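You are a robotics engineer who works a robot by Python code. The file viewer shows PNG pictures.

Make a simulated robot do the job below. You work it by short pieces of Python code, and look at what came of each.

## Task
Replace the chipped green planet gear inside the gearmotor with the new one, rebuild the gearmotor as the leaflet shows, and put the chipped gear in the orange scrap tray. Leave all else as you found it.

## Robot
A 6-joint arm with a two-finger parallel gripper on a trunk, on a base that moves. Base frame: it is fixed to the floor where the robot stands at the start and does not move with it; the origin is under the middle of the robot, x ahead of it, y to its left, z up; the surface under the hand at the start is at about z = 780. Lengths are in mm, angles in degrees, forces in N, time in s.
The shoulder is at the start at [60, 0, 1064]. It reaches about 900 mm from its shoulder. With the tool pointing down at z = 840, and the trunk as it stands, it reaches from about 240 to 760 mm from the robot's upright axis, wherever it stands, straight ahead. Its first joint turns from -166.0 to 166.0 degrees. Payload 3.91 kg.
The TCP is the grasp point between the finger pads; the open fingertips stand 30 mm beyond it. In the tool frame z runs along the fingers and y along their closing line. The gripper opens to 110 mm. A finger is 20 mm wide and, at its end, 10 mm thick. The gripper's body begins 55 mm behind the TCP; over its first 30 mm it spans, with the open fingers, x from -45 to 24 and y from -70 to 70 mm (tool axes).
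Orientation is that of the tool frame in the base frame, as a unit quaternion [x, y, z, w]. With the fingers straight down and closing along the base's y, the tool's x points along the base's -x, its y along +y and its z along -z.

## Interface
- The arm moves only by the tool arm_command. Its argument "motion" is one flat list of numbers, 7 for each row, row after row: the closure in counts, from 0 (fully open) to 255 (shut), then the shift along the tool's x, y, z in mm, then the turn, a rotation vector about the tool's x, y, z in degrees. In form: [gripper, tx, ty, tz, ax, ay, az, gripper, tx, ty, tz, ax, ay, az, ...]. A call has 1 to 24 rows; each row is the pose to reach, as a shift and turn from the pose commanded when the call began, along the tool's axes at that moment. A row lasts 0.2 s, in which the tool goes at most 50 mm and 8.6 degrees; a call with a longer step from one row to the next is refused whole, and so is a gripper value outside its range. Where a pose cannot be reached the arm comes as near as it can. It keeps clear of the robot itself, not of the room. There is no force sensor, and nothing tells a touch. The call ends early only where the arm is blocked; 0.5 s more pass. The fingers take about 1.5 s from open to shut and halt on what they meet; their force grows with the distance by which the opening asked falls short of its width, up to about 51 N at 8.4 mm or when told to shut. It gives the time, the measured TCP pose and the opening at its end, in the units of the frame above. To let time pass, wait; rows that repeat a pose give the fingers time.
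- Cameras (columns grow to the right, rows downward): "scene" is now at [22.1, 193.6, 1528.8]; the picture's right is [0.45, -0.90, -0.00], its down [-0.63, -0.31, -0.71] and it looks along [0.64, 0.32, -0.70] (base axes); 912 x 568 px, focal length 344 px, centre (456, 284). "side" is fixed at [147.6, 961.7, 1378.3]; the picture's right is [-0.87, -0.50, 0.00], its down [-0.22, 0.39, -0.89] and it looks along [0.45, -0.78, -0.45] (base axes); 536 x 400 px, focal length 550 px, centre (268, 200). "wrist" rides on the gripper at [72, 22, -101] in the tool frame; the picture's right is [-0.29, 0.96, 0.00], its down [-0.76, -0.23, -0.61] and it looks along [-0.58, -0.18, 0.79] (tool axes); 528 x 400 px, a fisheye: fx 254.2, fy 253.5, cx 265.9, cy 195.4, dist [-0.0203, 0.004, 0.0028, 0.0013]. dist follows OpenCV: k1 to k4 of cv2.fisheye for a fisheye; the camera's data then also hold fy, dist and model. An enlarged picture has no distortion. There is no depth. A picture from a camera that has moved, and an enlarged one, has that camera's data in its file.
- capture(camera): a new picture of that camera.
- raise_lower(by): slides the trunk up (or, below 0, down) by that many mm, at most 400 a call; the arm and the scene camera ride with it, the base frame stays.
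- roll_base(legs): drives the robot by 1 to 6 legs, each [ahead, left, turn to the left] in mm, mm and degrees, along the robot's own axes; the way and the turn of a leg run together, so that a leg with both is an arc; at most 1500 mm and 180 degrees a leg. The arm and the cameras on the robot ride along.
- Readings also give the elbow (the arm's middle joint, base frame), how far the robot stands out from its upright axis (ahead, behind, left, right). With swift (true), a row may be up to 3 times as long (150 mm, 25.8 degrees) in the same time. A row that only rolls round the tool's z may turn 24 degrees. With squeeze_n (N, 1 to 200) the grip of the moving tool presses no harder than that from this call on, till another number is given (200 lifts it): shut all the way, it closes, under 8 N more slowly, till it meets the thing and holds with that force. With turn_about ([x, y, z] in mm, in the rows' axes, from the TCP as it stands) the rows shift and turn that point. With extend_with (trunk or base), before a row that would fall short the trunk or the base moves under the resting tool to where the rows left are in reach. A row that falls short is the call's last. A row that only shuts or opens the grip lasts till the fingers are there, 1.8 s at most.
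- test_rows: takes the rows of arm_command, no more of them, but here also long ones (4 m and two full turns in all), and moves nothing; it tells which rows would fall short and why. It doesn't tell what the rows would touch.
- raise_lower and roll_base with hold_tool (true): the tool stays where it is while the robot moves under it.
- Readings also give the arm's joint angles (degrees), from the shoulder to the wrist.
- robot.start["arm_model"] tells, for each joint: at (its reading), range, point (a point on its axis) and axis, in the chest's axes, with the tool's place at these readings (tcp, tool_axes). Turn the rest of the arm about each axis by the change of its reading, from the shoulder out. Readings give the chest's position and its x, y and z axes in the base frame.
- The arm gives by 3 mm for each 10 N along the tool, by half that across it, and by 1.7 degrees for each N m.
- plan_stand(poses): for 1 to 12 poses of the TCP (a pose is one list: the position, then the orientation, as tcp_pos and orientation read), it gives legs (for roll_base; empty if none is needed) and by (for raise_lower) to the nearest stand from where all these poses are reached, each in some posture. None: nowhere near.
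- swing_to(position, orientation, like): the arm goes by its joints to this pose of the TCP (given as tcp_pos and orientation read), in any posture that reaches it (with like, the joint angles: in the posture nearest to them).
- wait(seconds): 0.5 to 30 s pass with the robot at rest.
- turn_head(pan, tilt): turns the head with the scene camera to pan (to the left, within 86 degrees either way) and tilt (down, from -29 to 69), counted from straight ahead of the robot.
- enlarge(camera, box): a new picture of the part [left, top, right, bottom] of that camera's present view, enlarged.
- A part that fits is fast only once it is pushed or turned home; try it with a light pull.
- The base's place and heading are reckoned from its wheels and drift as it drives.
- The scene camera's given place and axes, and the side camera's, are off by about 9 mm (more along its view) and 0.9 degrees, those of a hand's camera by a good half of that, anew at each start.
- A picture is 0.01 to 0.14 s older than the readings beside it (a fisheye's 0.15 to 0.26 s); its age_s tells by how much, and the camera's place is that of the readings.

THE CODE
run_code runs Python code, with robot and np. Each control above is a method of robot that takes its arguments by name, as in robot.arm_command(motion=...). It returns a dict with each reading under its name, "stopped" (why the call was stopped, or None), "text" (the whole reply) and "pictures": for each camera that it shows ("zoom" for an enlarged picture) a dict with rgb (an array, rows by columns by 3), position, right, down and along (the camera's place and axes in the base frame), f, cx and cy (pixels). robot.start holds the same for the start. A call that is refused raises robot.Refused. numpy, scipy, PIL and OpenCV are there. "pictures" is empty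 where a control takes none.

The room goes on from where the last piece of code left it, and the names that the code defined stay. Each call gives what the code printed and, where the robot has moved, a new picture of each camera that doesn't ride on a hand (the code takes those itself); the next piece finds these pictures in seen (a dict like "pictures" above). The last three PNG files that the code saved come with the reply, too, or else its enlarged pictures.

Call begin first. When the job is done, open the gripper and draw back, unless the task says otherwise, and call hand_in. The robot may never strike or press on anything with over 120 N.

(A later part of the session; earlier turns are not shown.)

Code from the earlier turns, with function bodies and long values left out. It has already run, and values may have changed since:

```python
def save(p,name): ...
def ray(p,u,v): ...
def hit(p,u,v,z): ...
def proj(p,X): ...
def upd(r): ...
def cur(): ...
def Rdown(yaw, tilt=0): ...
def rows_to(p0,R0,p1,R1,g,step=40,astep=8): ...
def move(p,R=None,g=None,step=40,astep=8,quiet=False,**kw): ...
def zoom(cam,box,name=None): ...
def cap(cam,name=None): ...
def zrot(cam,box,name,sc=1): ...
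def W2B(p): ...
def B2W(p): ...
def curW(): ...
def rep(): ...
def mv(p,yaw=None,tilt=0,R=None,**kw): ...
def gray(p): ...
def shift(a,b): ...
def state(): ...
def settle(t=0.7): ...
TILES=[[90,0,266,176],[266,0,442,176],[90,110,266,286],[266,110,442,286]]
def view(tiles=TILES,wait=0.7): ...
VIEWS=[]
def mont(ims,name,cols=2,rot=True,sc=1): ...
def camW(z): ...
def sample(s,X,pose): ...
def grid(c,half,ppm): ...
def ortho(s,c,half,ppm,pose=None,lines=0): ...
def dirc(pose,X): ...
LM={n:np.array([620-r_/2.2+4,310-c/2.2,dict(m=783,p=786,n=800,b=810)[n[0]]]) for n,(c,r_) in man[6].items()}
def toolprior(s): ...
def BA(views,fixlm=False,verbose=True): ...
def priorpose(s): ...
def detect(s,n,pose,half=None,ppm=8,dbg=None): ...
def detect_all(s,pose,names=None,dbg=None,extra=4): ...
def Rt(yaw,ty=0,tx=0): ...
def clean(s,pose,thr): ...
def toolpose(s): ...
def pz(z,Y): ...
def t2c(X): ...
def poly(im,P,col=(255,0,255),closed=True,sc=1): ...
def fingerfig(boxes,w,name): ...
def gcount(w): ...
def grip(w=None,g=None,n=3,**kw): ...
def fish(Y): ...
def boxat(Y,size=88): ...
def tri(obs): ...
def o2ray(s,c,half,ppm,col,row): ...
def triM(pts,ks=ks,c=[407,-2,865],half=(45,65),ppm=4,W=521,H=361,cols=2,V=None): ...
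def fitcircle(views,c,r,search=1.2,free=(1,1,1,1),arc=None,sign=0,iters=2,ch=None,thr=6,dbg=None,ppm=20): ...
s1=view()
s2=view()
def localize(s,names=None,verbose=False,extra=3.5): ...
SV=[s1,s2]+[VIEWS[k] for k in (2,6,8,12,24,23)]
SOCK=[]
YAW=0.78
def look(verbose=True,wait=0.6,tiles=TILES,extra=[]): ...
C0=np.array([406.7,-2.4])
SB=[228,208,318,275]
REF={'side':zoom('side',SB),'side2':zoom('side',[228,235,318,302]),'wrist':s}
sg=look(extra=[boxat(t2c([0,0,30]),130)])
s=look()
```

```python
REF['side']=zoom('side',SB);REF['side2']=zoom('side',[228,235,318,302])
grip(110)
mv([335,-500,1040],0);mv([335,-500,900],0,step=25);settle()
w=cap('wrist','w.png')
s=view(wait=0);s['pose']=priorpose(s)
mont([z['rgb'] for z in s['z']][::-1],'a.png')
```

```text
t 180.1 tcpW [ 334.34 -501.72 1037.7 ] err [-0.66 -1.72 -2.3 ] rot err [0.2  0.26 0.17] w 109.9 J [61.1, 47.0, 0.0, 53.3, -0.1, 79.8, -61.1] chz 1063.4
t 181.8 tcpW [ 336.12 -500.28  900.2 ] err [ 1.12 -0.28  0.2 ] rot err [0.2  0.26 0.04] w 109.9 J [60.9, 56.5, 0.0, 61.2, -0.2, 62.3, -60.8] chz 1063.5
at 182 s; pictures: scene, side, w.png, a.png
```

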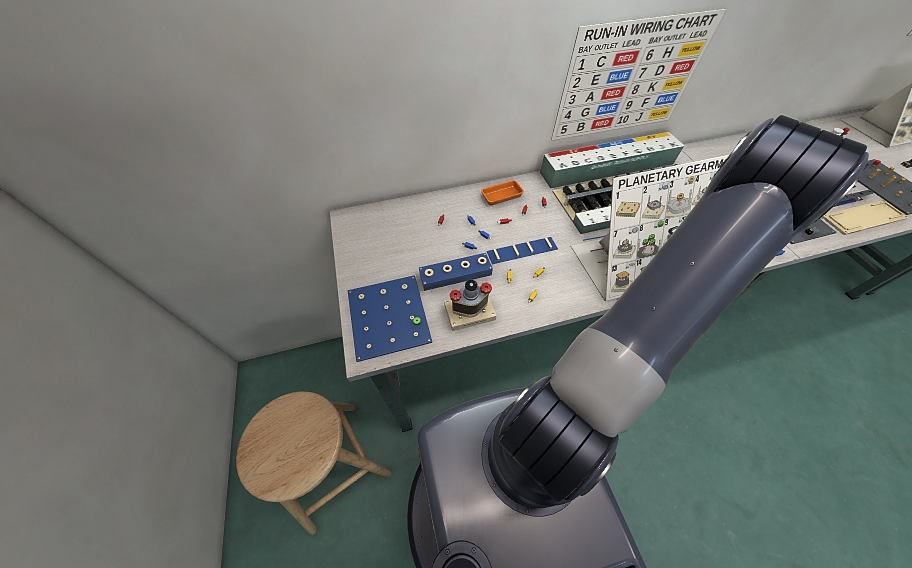

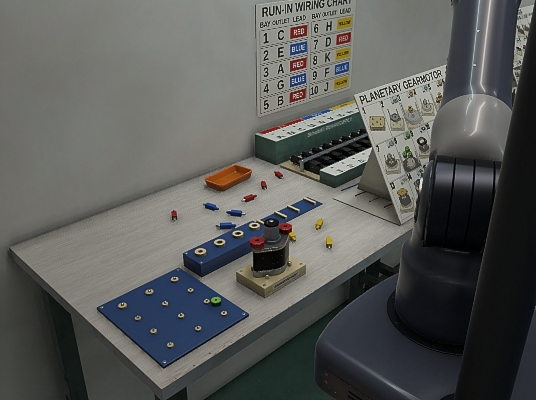

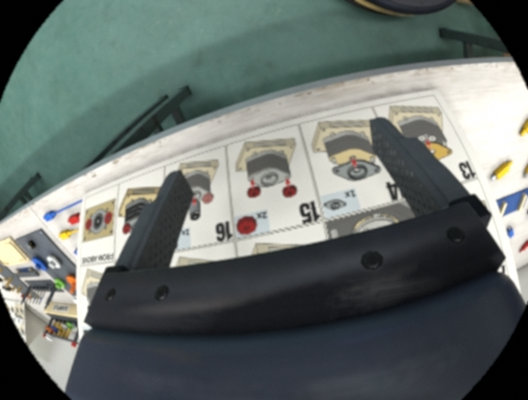

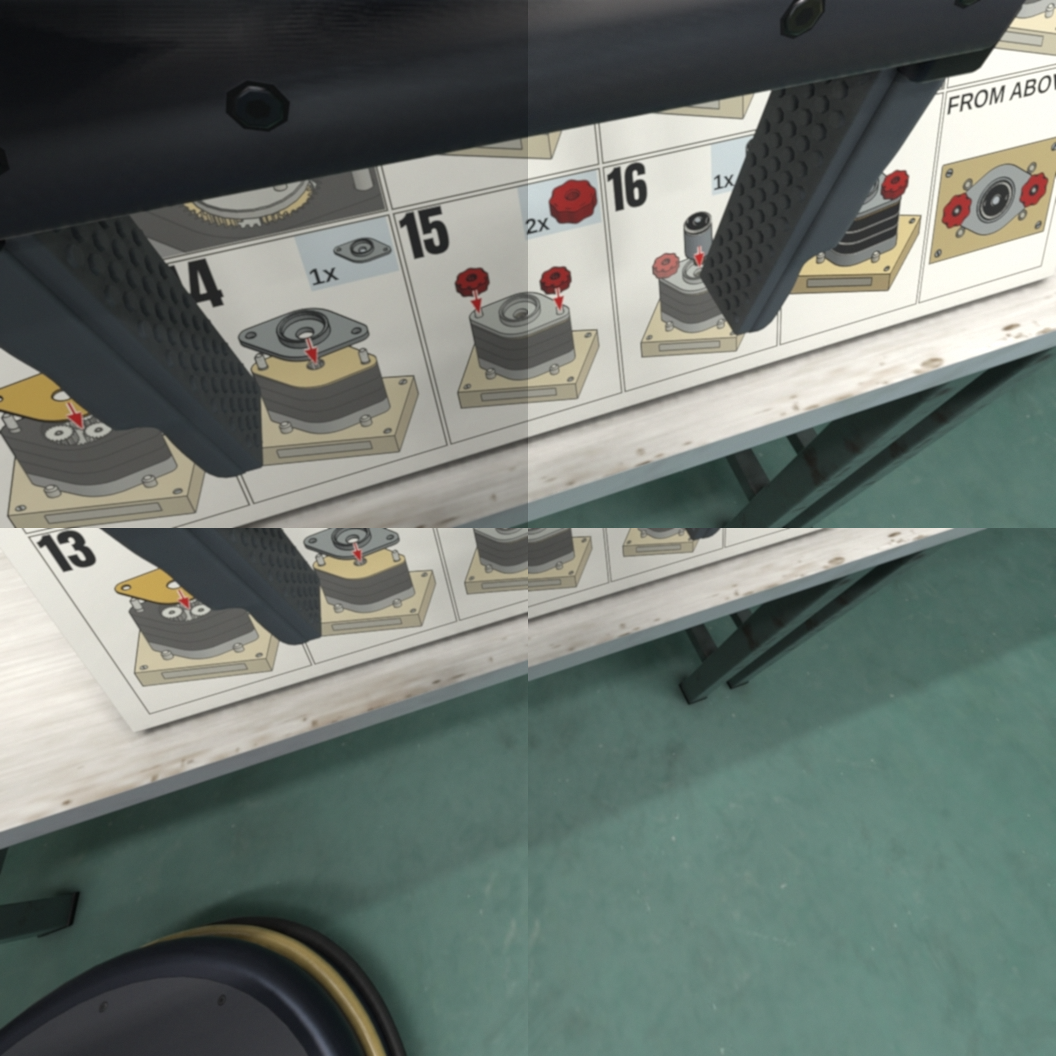

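```python
zrot('wrist',[305,140,385,220],'a.png',1.8)
mv([335,-570,900],0,step=25);settle()
zrot('wrist',[225,160,305,240],'b.png',1.8)
zrot('wrist',[180,150,270,240],'c.png',1.8)
```

```text
t 183.5 tcpW [ 334.58 -570.14  900.3 ] err [-0.42 -0.14  0.3 ] rot err [0.1  0.13 0.06] w 109.9 J [64.0, 66.3, 0.0, 41.5, -0.1, 72.4, -64.0] chz 1063.4
at 184 s; pictures: scene, side, a.png, b.png, c.png
```

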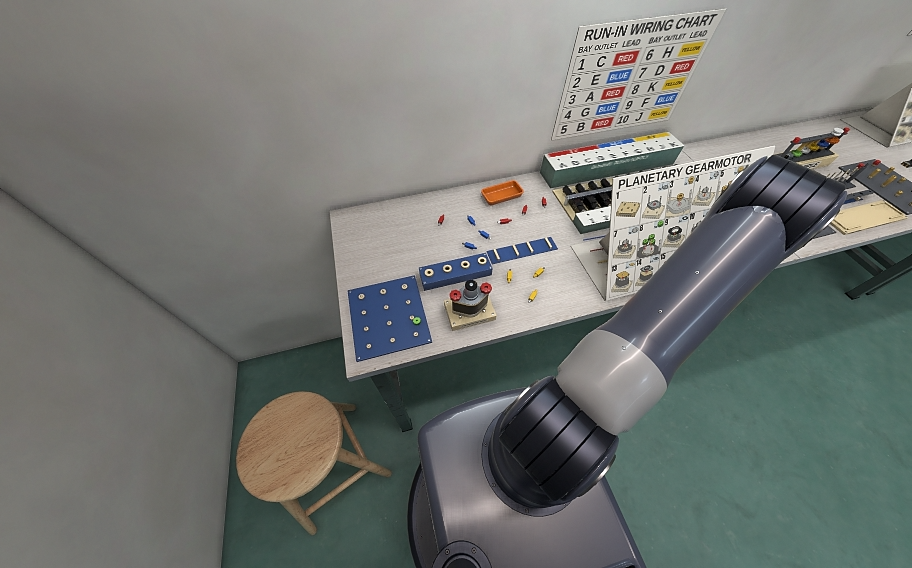

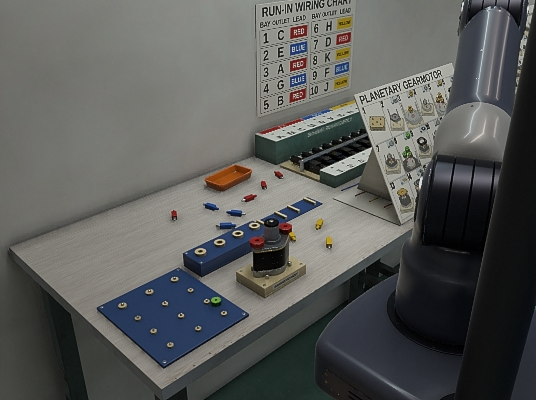

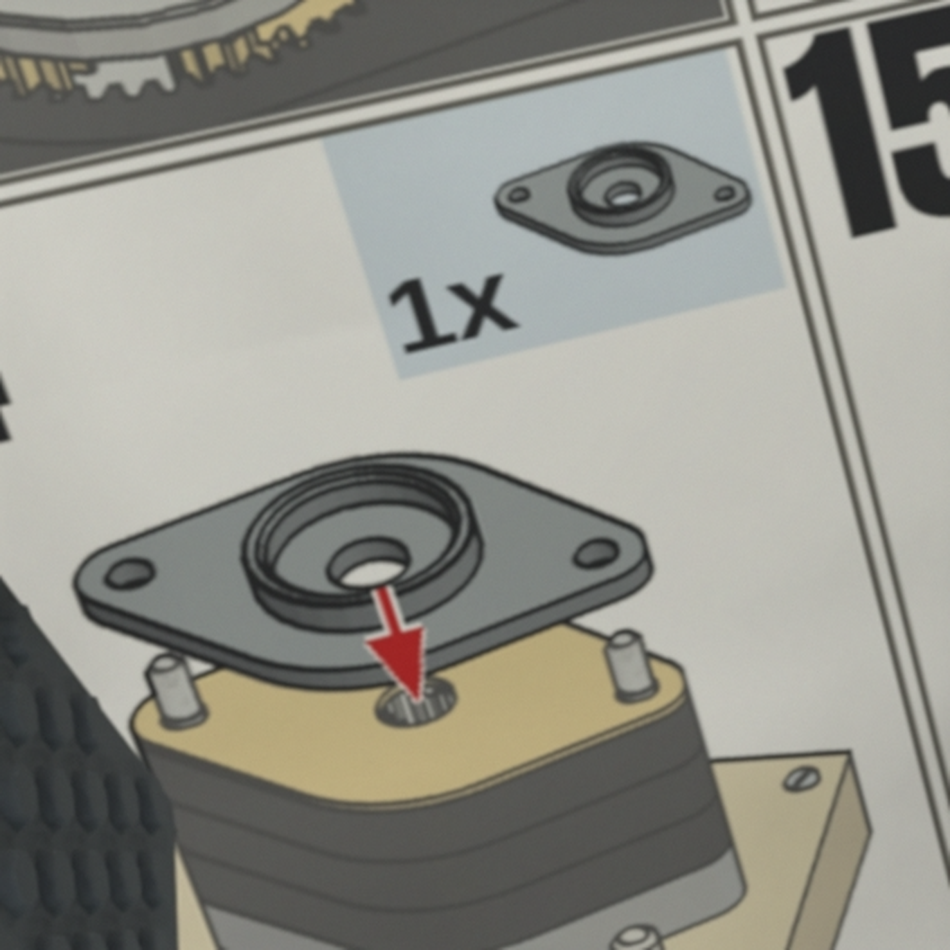

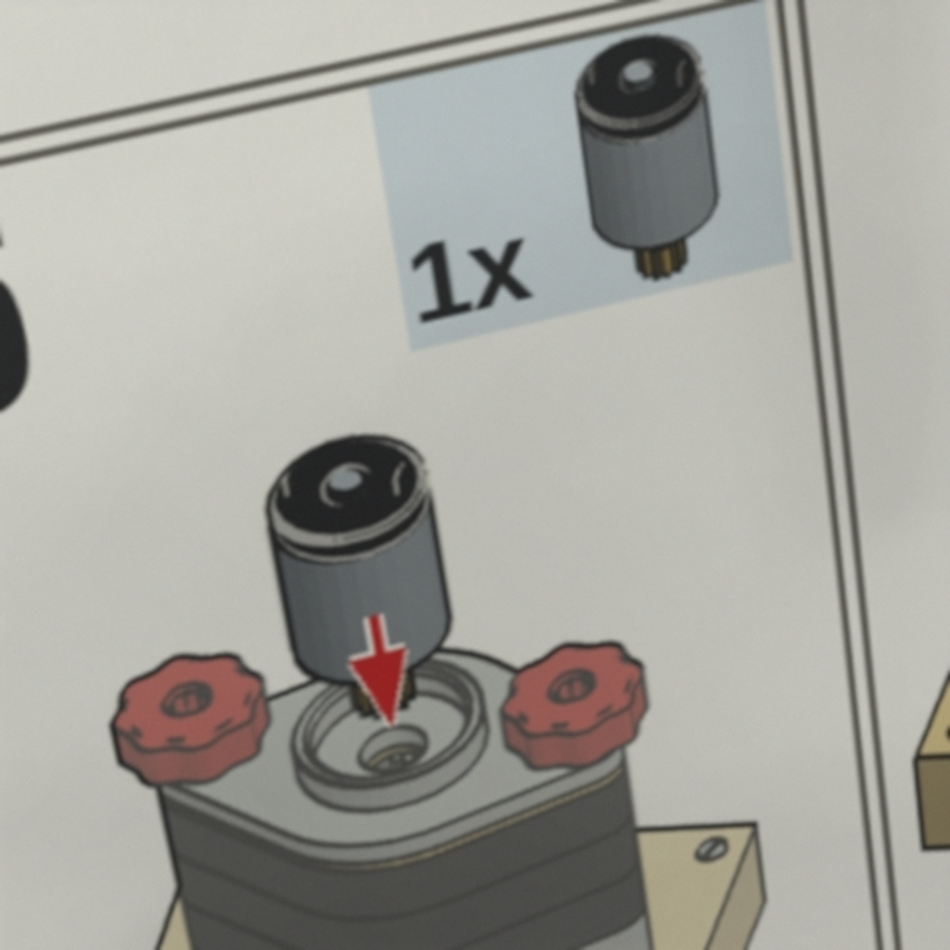

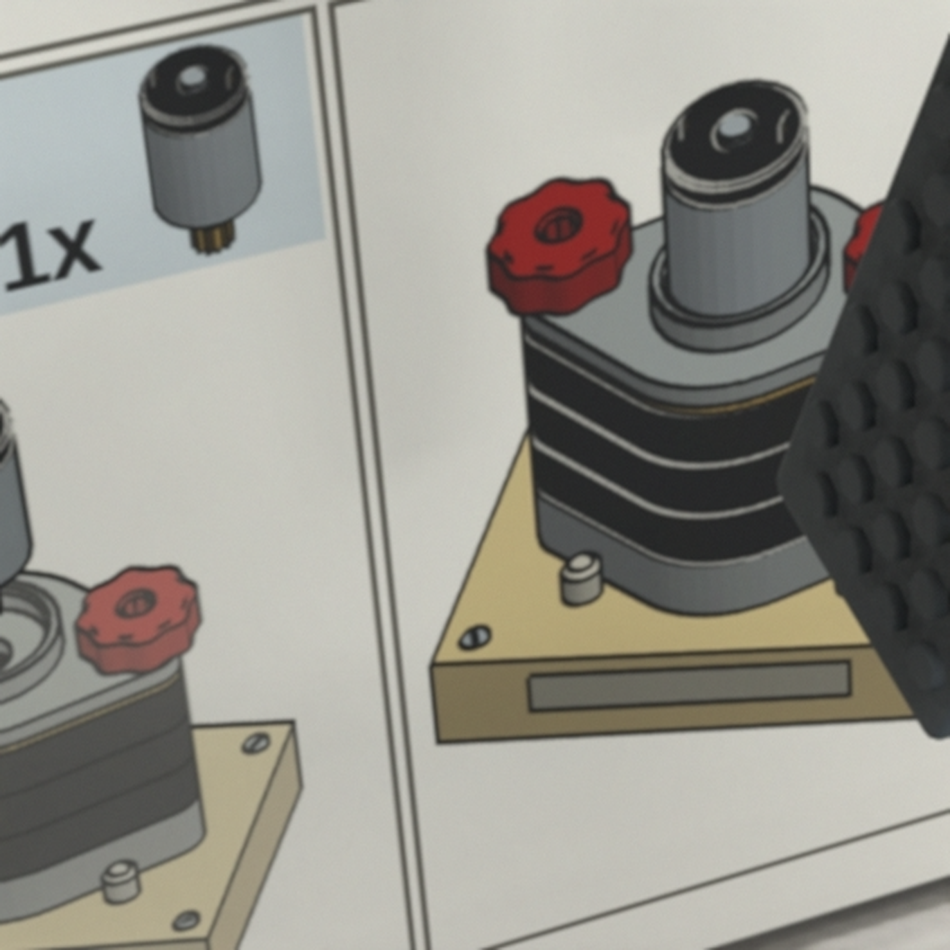

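```python
mv([335,-500,1040],0,quiet=True);mv([*C0,1040],YAW,g=gcount(38),quiet=True);mv([*C0,940],quiet=True)
s=look();print('boss',fitcircle([s],(*C0,901.74),3.42,search=1.0,sign=-1,thr=30,free=(1,1,0,1)))
mv([*C0,911.5],step=8)
print(grip(g=255,squeeze_n=12))
EX=[boxat(t2c([0,0,30]),130)]
sg=look(extra=EX)
mv([*C0,911.5],YAW+10,astep=2)
s=look(extra=EX)
mont([sg['z'][-1]['rgb'],s['z'][-1]['rgb']],'a.png')
mont([REF['side']['rgb'],zoom('side',SB)['rgb']],'b.png',rot=False)
```

```text
true [405.81  -2.83 940.16] -cmd [-0.89 -0.43  0.16] rot [0.09 0.06 0.06] w 37.6 nlm 14 maxres 0.32
boss (array([406.82,  -2.52, 901.74,   3.69]), 0.10969325124729856, 90)
t 192.7 tcpW [406.69  -3.39 910.4 ] err [-0.01 -0.99 -1.1 ] rot err [-0.03  0.23  0.09] w 37.6 J [0.6, 30.0, 0.0, 110.2, 0.1, 39.9, -1.4] chz 1064.7
27.5
true [406.77  -3.76 910.98] -cmd [ 0.07 -1.36 -0.52] rot [0.21 0.19 0.05] w 27.5 nlm 12 maxres 0.39
t 196.3 tcpW [406.76  -3.27 910.9 ] err [ 0.06 -0.87 -0.6 ] rot err [ 0.14 -0.09 -0.02] w 26.9 J [0.5, 30.0, 0.0, 110.2, 0.2, 39.7, -11.2] chz 1064.8
true [406.94  -3.18 910.8 ] -cmd [ 0.24 -0.78 -0.7 ] rot [ 0.22 -0.12 -0.13] w 26.9 nlm 14 maxres 0.37
at 197 s; pictures: scene, side, a.png, b.png
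```

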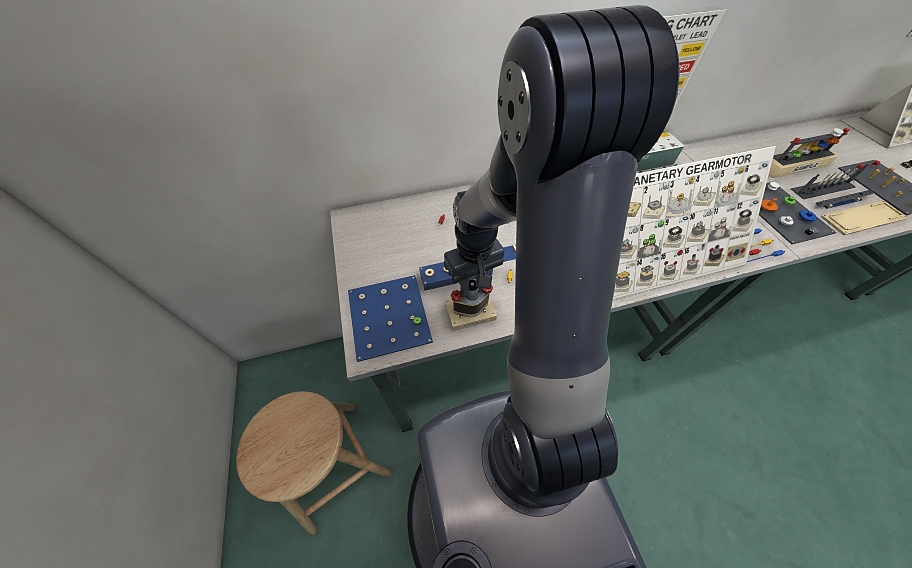

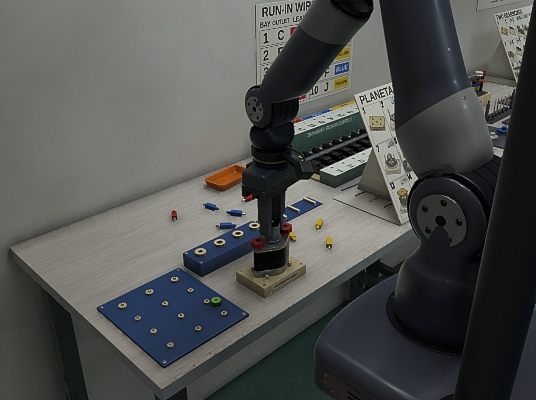

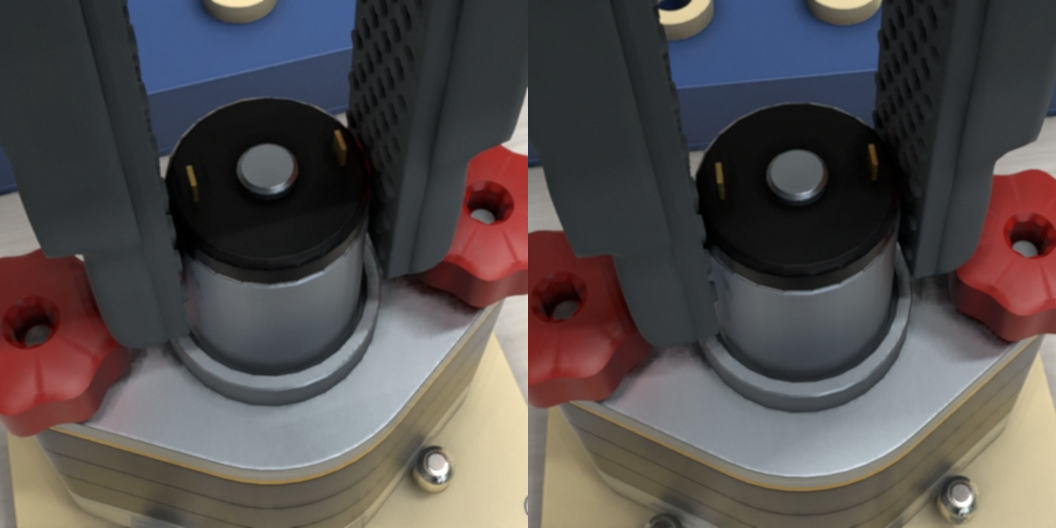

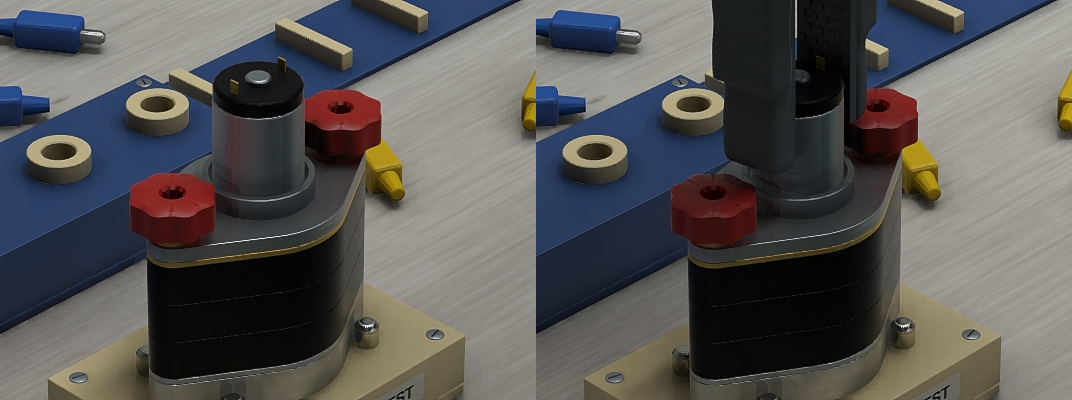

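```python
print(grip(g=255,squeeze_n=35))
s0=look(extra=EX)
mv([*C0,911.5],YAW+16,astep=1.5)
s=look(extra=EX)
mont([s0['z'][-1]['rgb'],s['z'][-1]['rgb']],'a.png')
mont([REF['side']['rgb'],zoom('side',SB)['rgb']],'b.png',rot=False)
mont([ortho(k,[*C0,904],(20,20),12) for k in (sg,s0,s)],'c.png',cols=3,rot=False)
```

```text
26.7
true [406.92  -3.21 910.84] -cmd [ 0.22 -0.81 -0.66] rot [ 0.22 -0.12 -0.14] w 26.7 nlm 14 maxres 0.50
t 199.5 tcpW [406.86  -3.24 910.9 ] err [ 0.16 -0.84 -0.6 ] rot err [ 0.17 -0.19 -0.52] w 26.7 J [0.5, 30.0, 0.0, 110.2, 0.3, 39.6, -17.0] chz 1064.7
true [406.89  -3.19 910.78] -cmd [ 0.19 -0.79 -0.72] rot [ 0.27 -0.15 -0.21] w 26.7 nlm 15 maxres 0.39
at 200 s; pictures: scene, side, a.png, b.png, c.png
```

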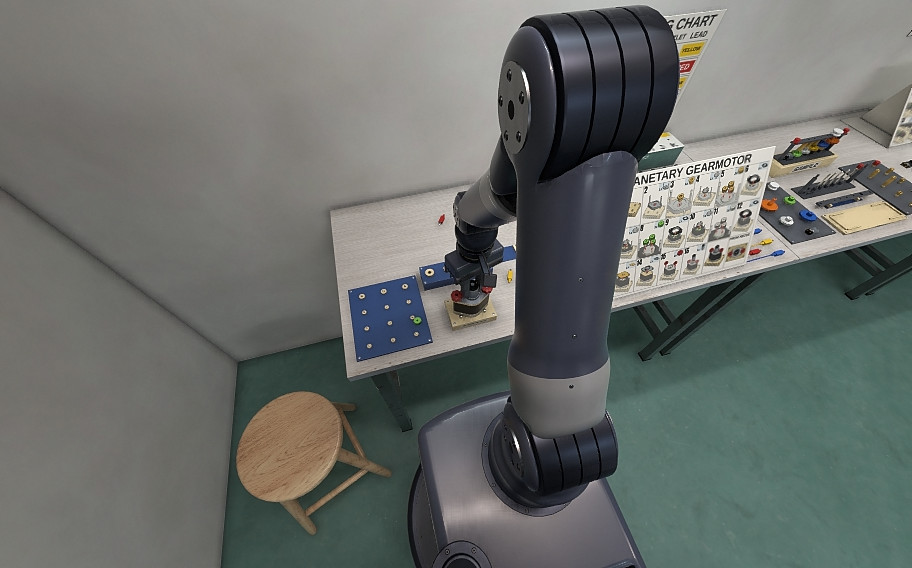

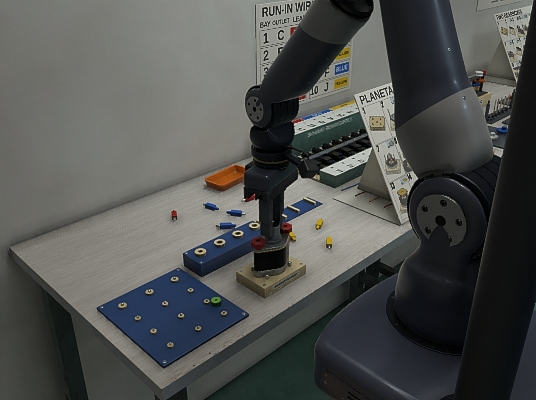

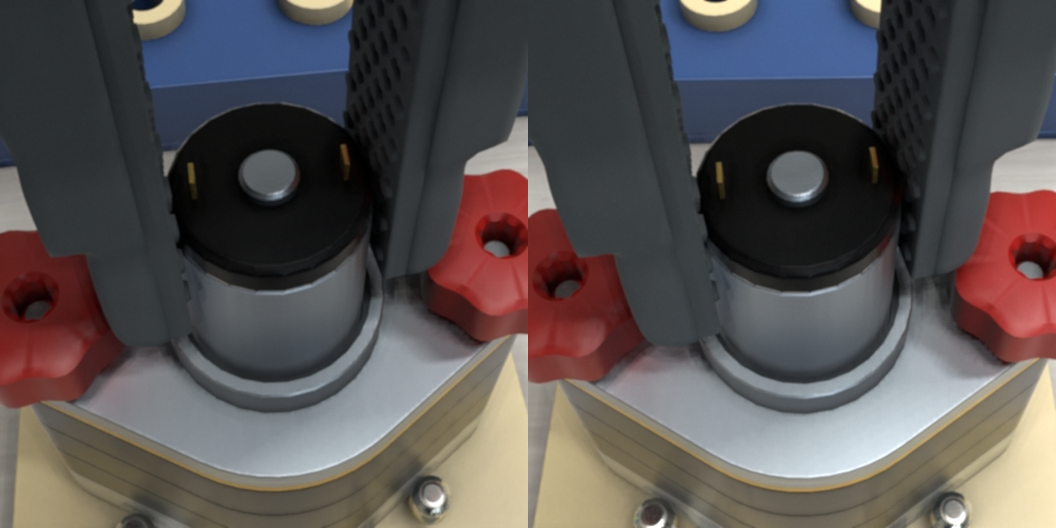

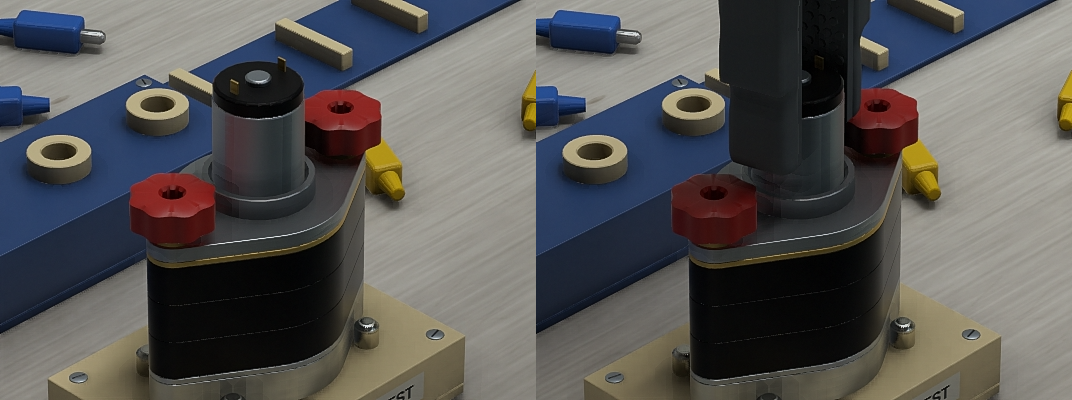

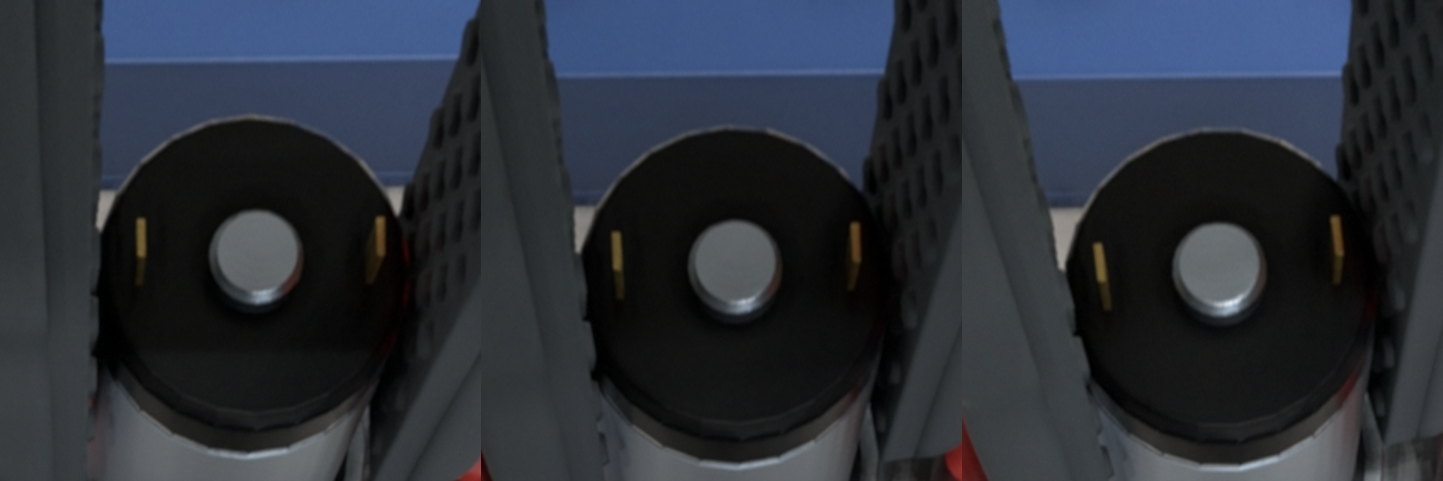

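```python
mv([*C0,915.5],YAW+46,astep=2.5)
s=look(extra=EX)
mont([s0['z'][-1]['rgb'],s['z'][-1]['rgb']],'a.png')
mont([REF['side']['rgb'],zoom('side',SB)['rgb'],REF['side2']['rgb'],zoom('side',[228,235,318,302])['rgb']],'b.png',rot=False)
```

```text
t 203.1 tcpW [405.44  -2.29 911.2 ] err [-1.26  0.11 -4.3 ] rot err [-0.12  0.2  -0.6 ] w 26.7 J [0.4, 29.9, 0.0, 110.1, -0.1, 40.1, -46.5] chz 1064.6
true [406.48  -3.44 911.51] -cmd [-0.22 -1.04 -3.99] rot [-0.06  0.22 -0.46] w 26.7 nlm 10 maxres 0.30
at 204 s; pictures: scene, side, a.png, b.png
```

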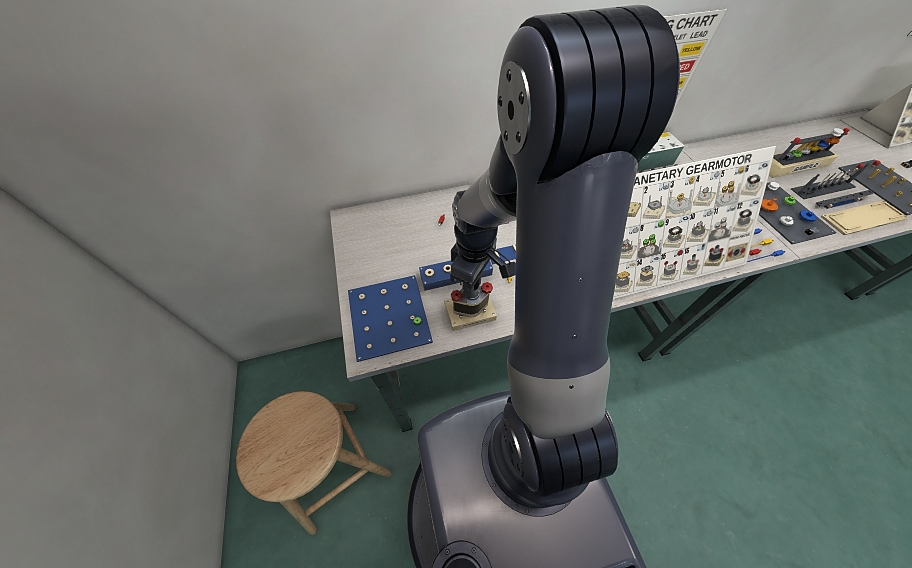

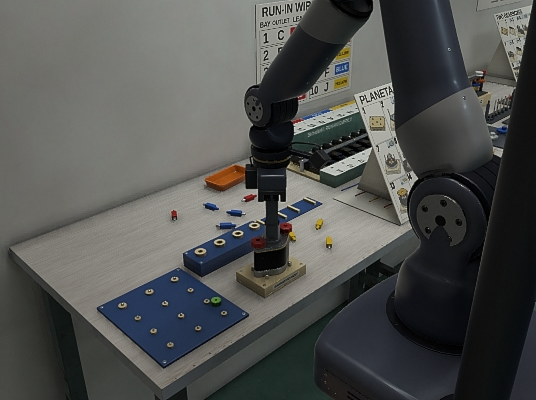

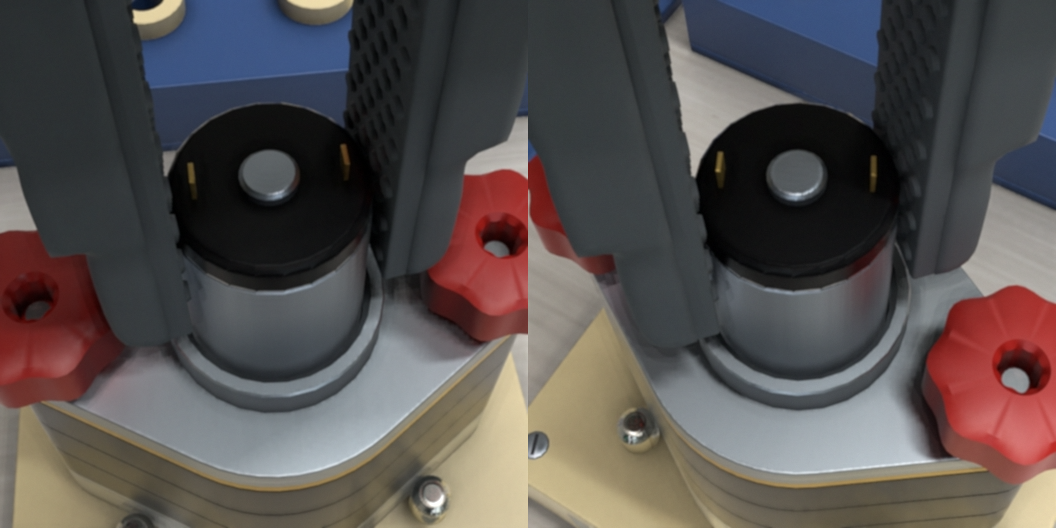

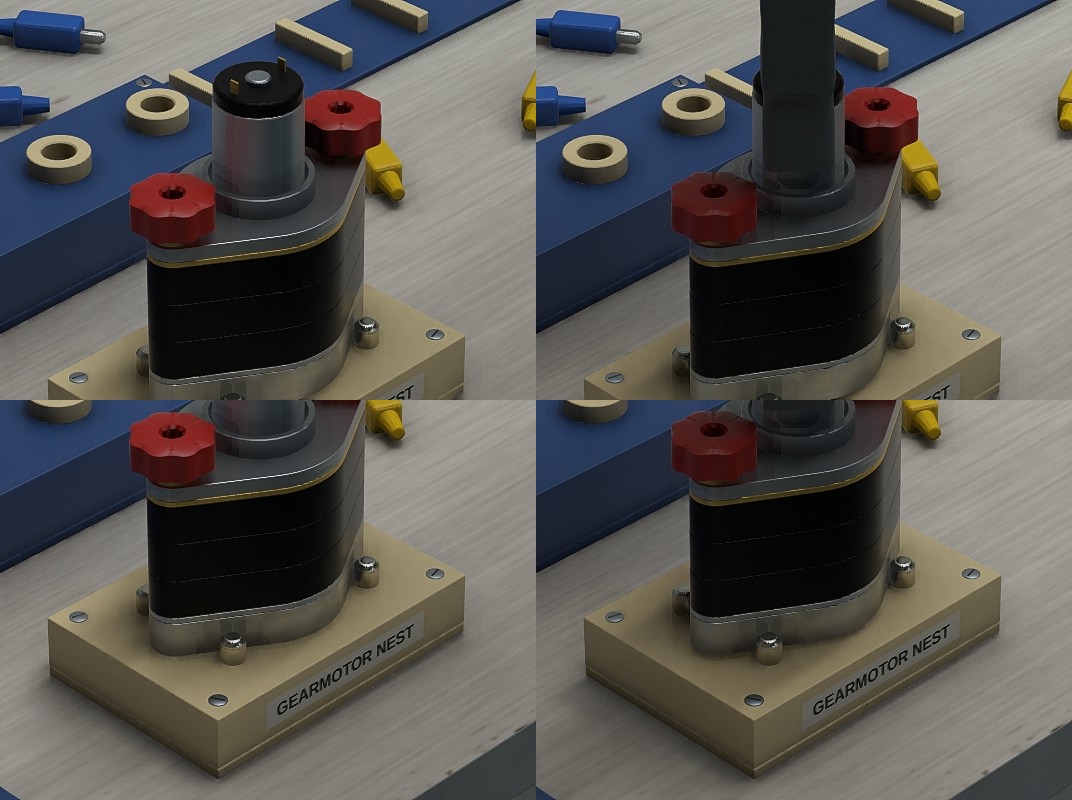

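```python
mv([*C0,918],YAW+61,astep=2.5,squeeze_n=45)
s=look(extra=EX)
mont([s0['z'][-1]['rgb'],s['z'][-1]['rgb']],'a.png')
mont([REF['side']['rgb'],zoom('side',SB)['rgb'],REF['side2']['rgb'],zoom('side',[228,235,318,302])['rgb']],'b.png',rot=False)
```

```text
t 205.4 tcpW [406.99  -2.27 914.7 ] err [ 0.29  0.13 -3.3 ] rot err [ 0.18  0.14 -0.44] w 26.6 J [0.5, 29.5, 0.0, 110.1, 0.3, 40.5, -62.1] chz 1063.7
true [406.4   -3.57 914.6 ] -cmd [-0.3  -1.17 -3.4 ] rot [ 0.19  0.01 -0.36] w 26.6 nlm 8 maxres 0.25
at 206 s; pictures: scene, side, a.png, b.png
```

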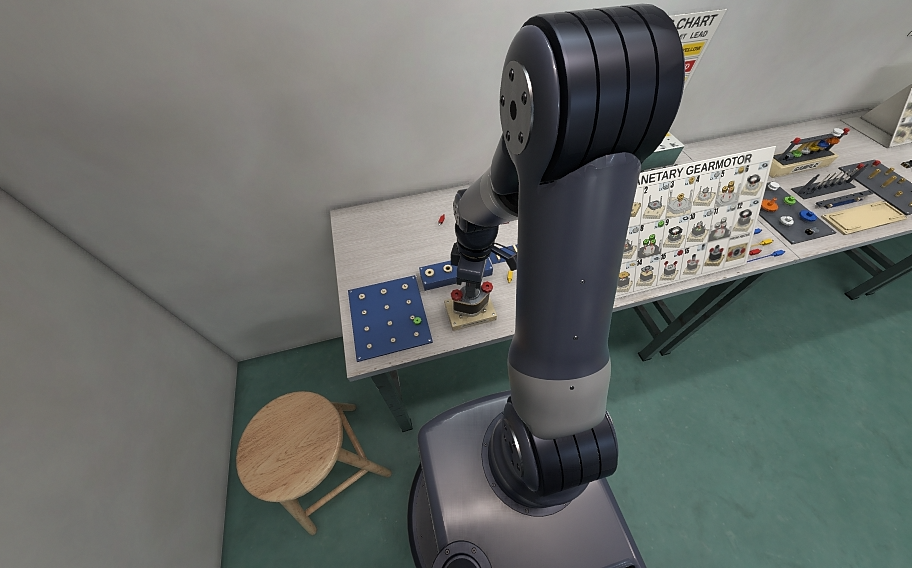

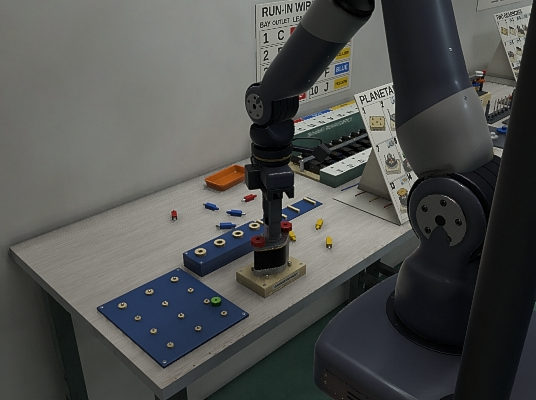

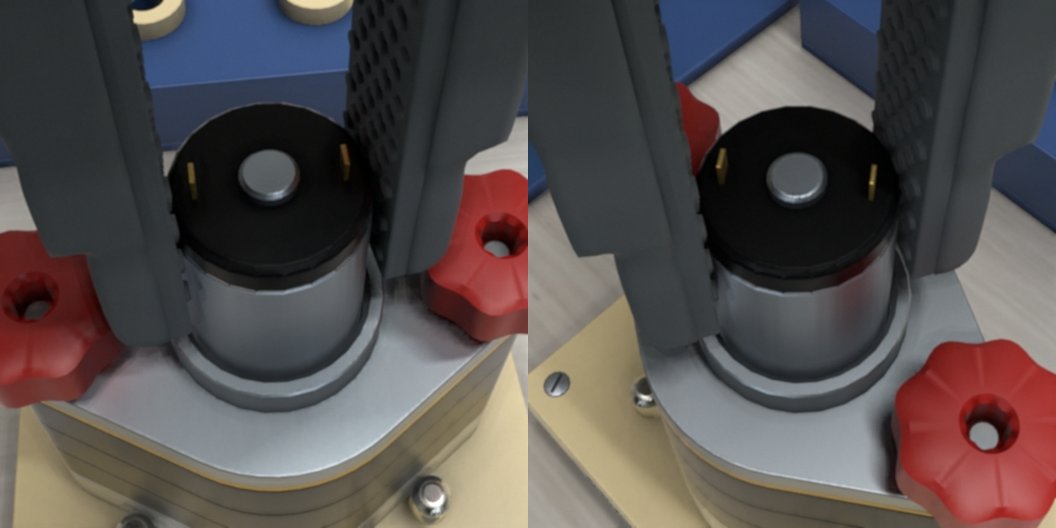

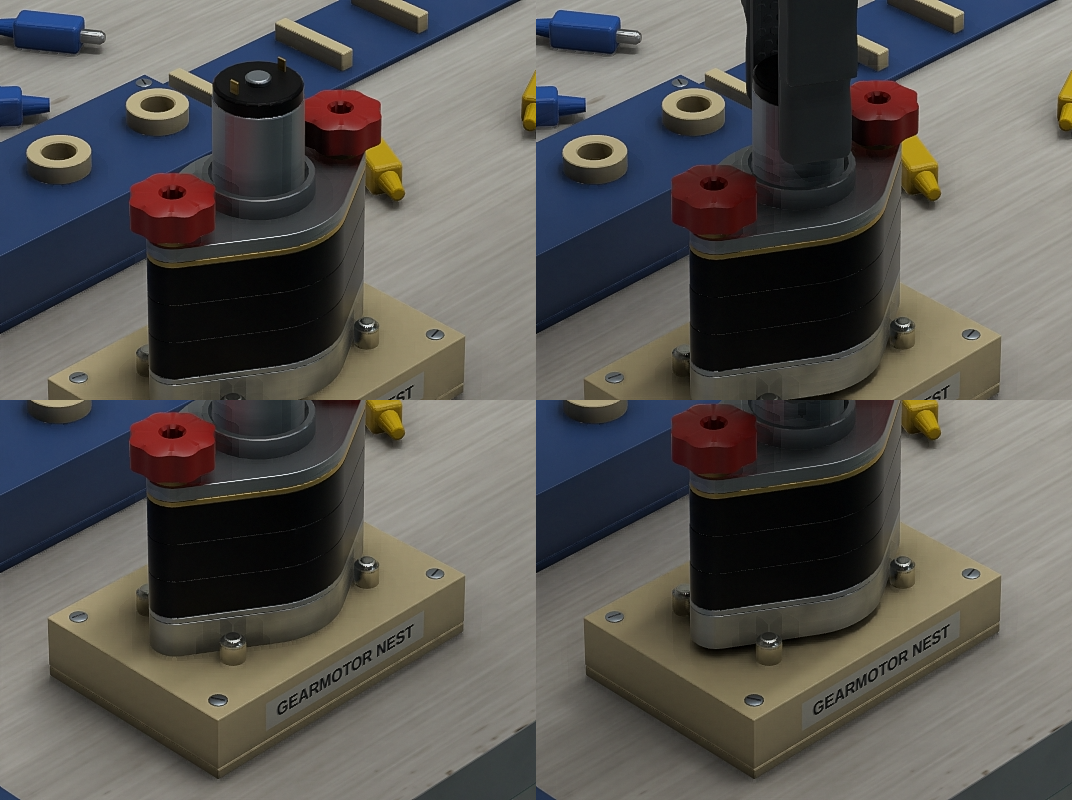

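```python
mv([*C0,910.8],YAW+61,step=2)
s=look(extra=EX);sA=s
mv([*C0,910.8],YAW+18,astep=3)
s=look(extra=EX)
mont([REF['side']['rgb'],zoom('side',SB)['rgb'],REF['side2']['rgb'],zoom('side',[228,235,318,302])['rgb']],'b.png',rot=False)
mont([ortho(k,[*C0,904],(20,20),12) for k in (sg,sA,s)],'c.png',cols=3,rot=False)
```

```text
t 207.0 tcpW [405.8   -3.54 912.4 ] err [-0.9  -1.14  1.6 ] rot err [ 0.11  0.23 -0.18] w 26.6 J [0.5, 30.0, 0.0, 109.9, 0.2, 40.2, -62.1] chz 1064.0
true [406.55  -3.36 911.74] -cmd [-0.15 -0.96  0.94] rot [ 0.17  0.06 -0.3 ] w 26.6 nlm 9 maxres 0.44
t 210.9 tcpW [405.37  -3.87 911.9 ] err [-1.33 -1.47  1.1 ] rot err [0.18 0.18 1.03] w 26.8 J [0.5, 30.1, 0.0, 110.0, 0.1, 40.2, -20.4] chz 1063.9
true [406.34  -3.76 911.4 ] -cmd [-0.36 -1.36  0.6 ] rot [0.15 0.12 0.52] w 26.8 nlm 13 maxres 0.37
at 212 s; pictures: scene, side, b.png, c.png
```

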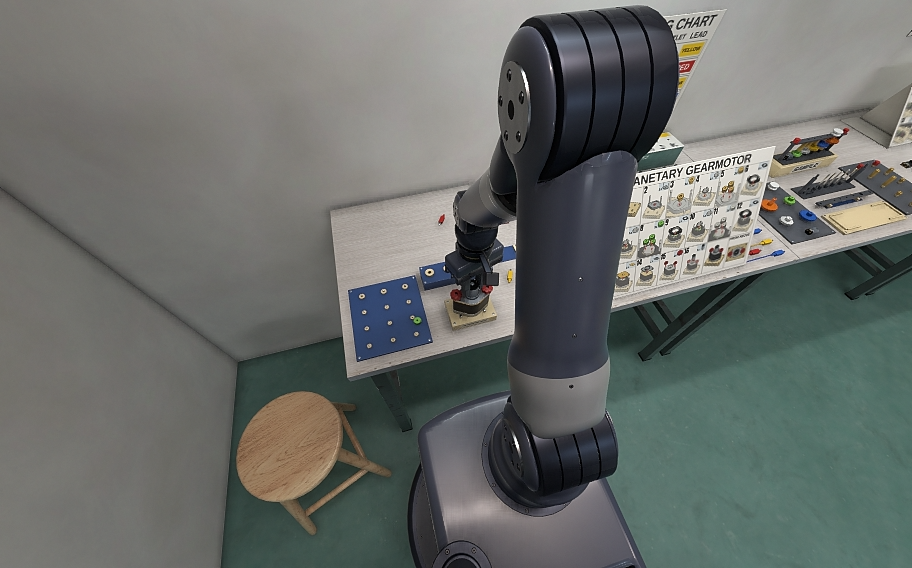

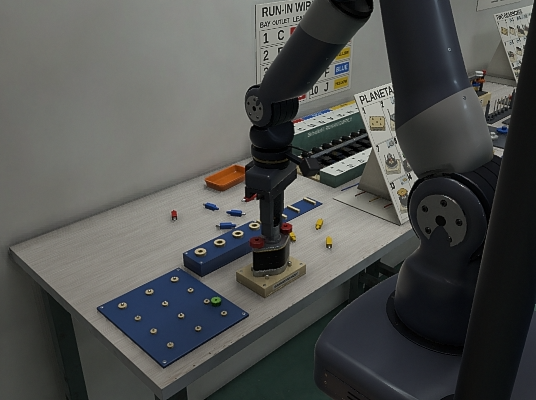

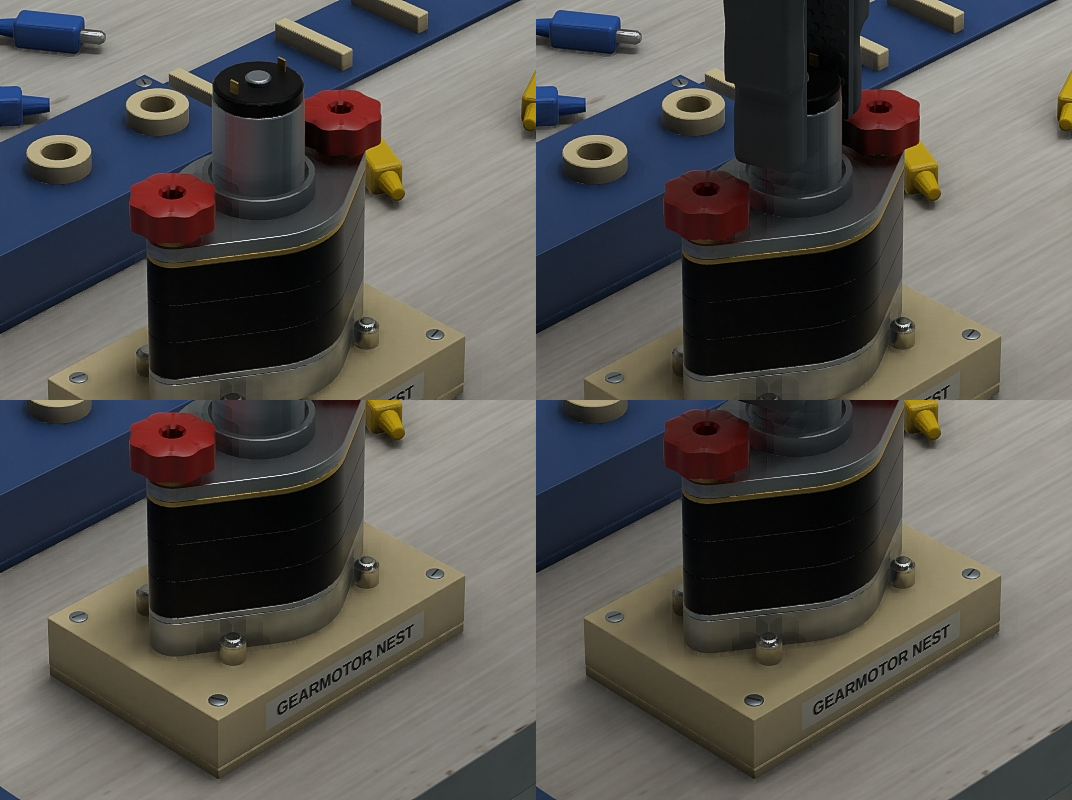

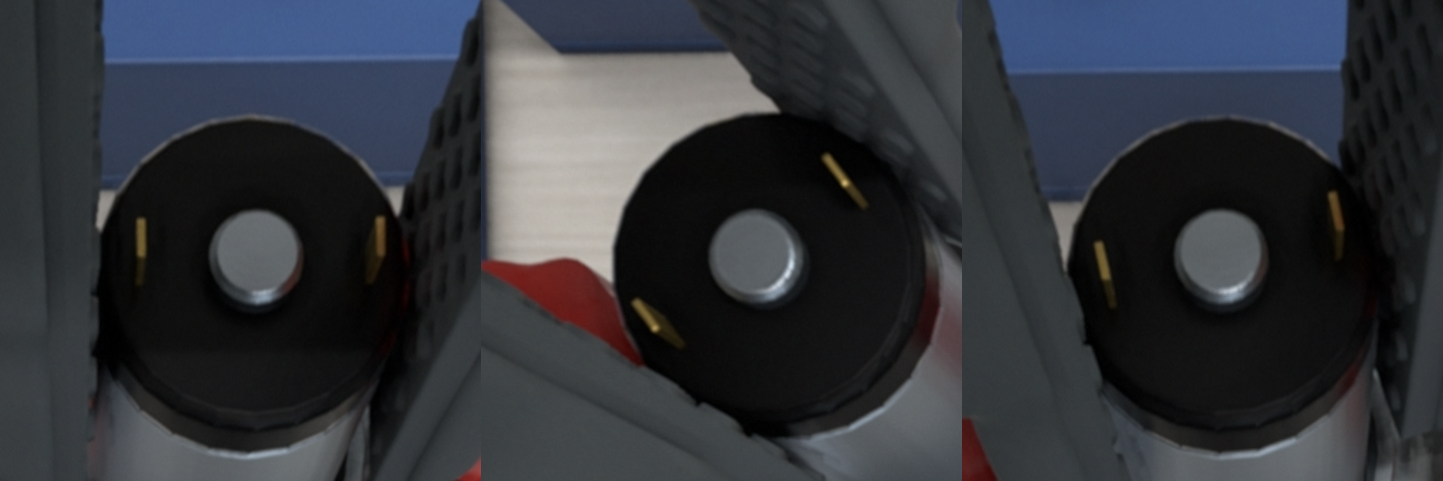

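```python
mv([*C0,910.8],YAW-2,astep=3)
s=look(extra=EX)
mv([*C0,910.8],YAW+0.3,astep=1)
print(grip(38))
mv([*C0,935],YAW,step=15)
s2_=look(extra=[boxat(t2c([0,0,40]),130)])
mont([ortho(k,[*C0,904],(20,20),12) for k in (sg,s,s2_)],'c.png',cols=3,rot=False)
mont([REF['side']['rgb'],zoom('side',SB)['rgb'],REF['side2']['rgb'],zoom('side',[228,235,318,302])['rgb']],'b.png',rot=False)
```

```text
t 213.3 tcpW [407.98  -2.82 912.  ] err [ 1.28 -0.42  1.2 ] rot err [-0.03  0.23  0.69] w 26.7 J [0.4, 30.1, 0.0, 110.0, 0.1, 40.2, 0.2] chz 1063.8
true [406.78  -3.4  911.21] -cmd [ 0.08 -1.    0.41] rot [0.13 0.19 0.16] w 26.7 nlm 12 maxres 0.37
t 214.8 tcpW [407.72  -3.   912.  ] err [ 1.02 -0.6   1.2 ] rot err [ 0.08  0.24 -0.1 ] w 26.7 J [0.5, 30.1, 0.0, 110.0, 0.1, 40.2, -1.5] chz 1063.9
37.7
t 217.2 tcpW [405.7   -3.57 935.2 ] err [-1.   -1.17  0.2 ] rot err [-0.03  0.23  0.2 ] w 37.7 J [0.5, 26.5, 0.0, 109.3, 0.1, 44.4, -1.5] chz 1063.8
true [405.53  -3.84 934.86] -cmd [-1.17 -1.44 -0.14] rot [0.11 0.25 0.17] w 37.7 nlm 14 maxres 0.35
at 218 s; pictures: scene, side, c.png, b.png
```

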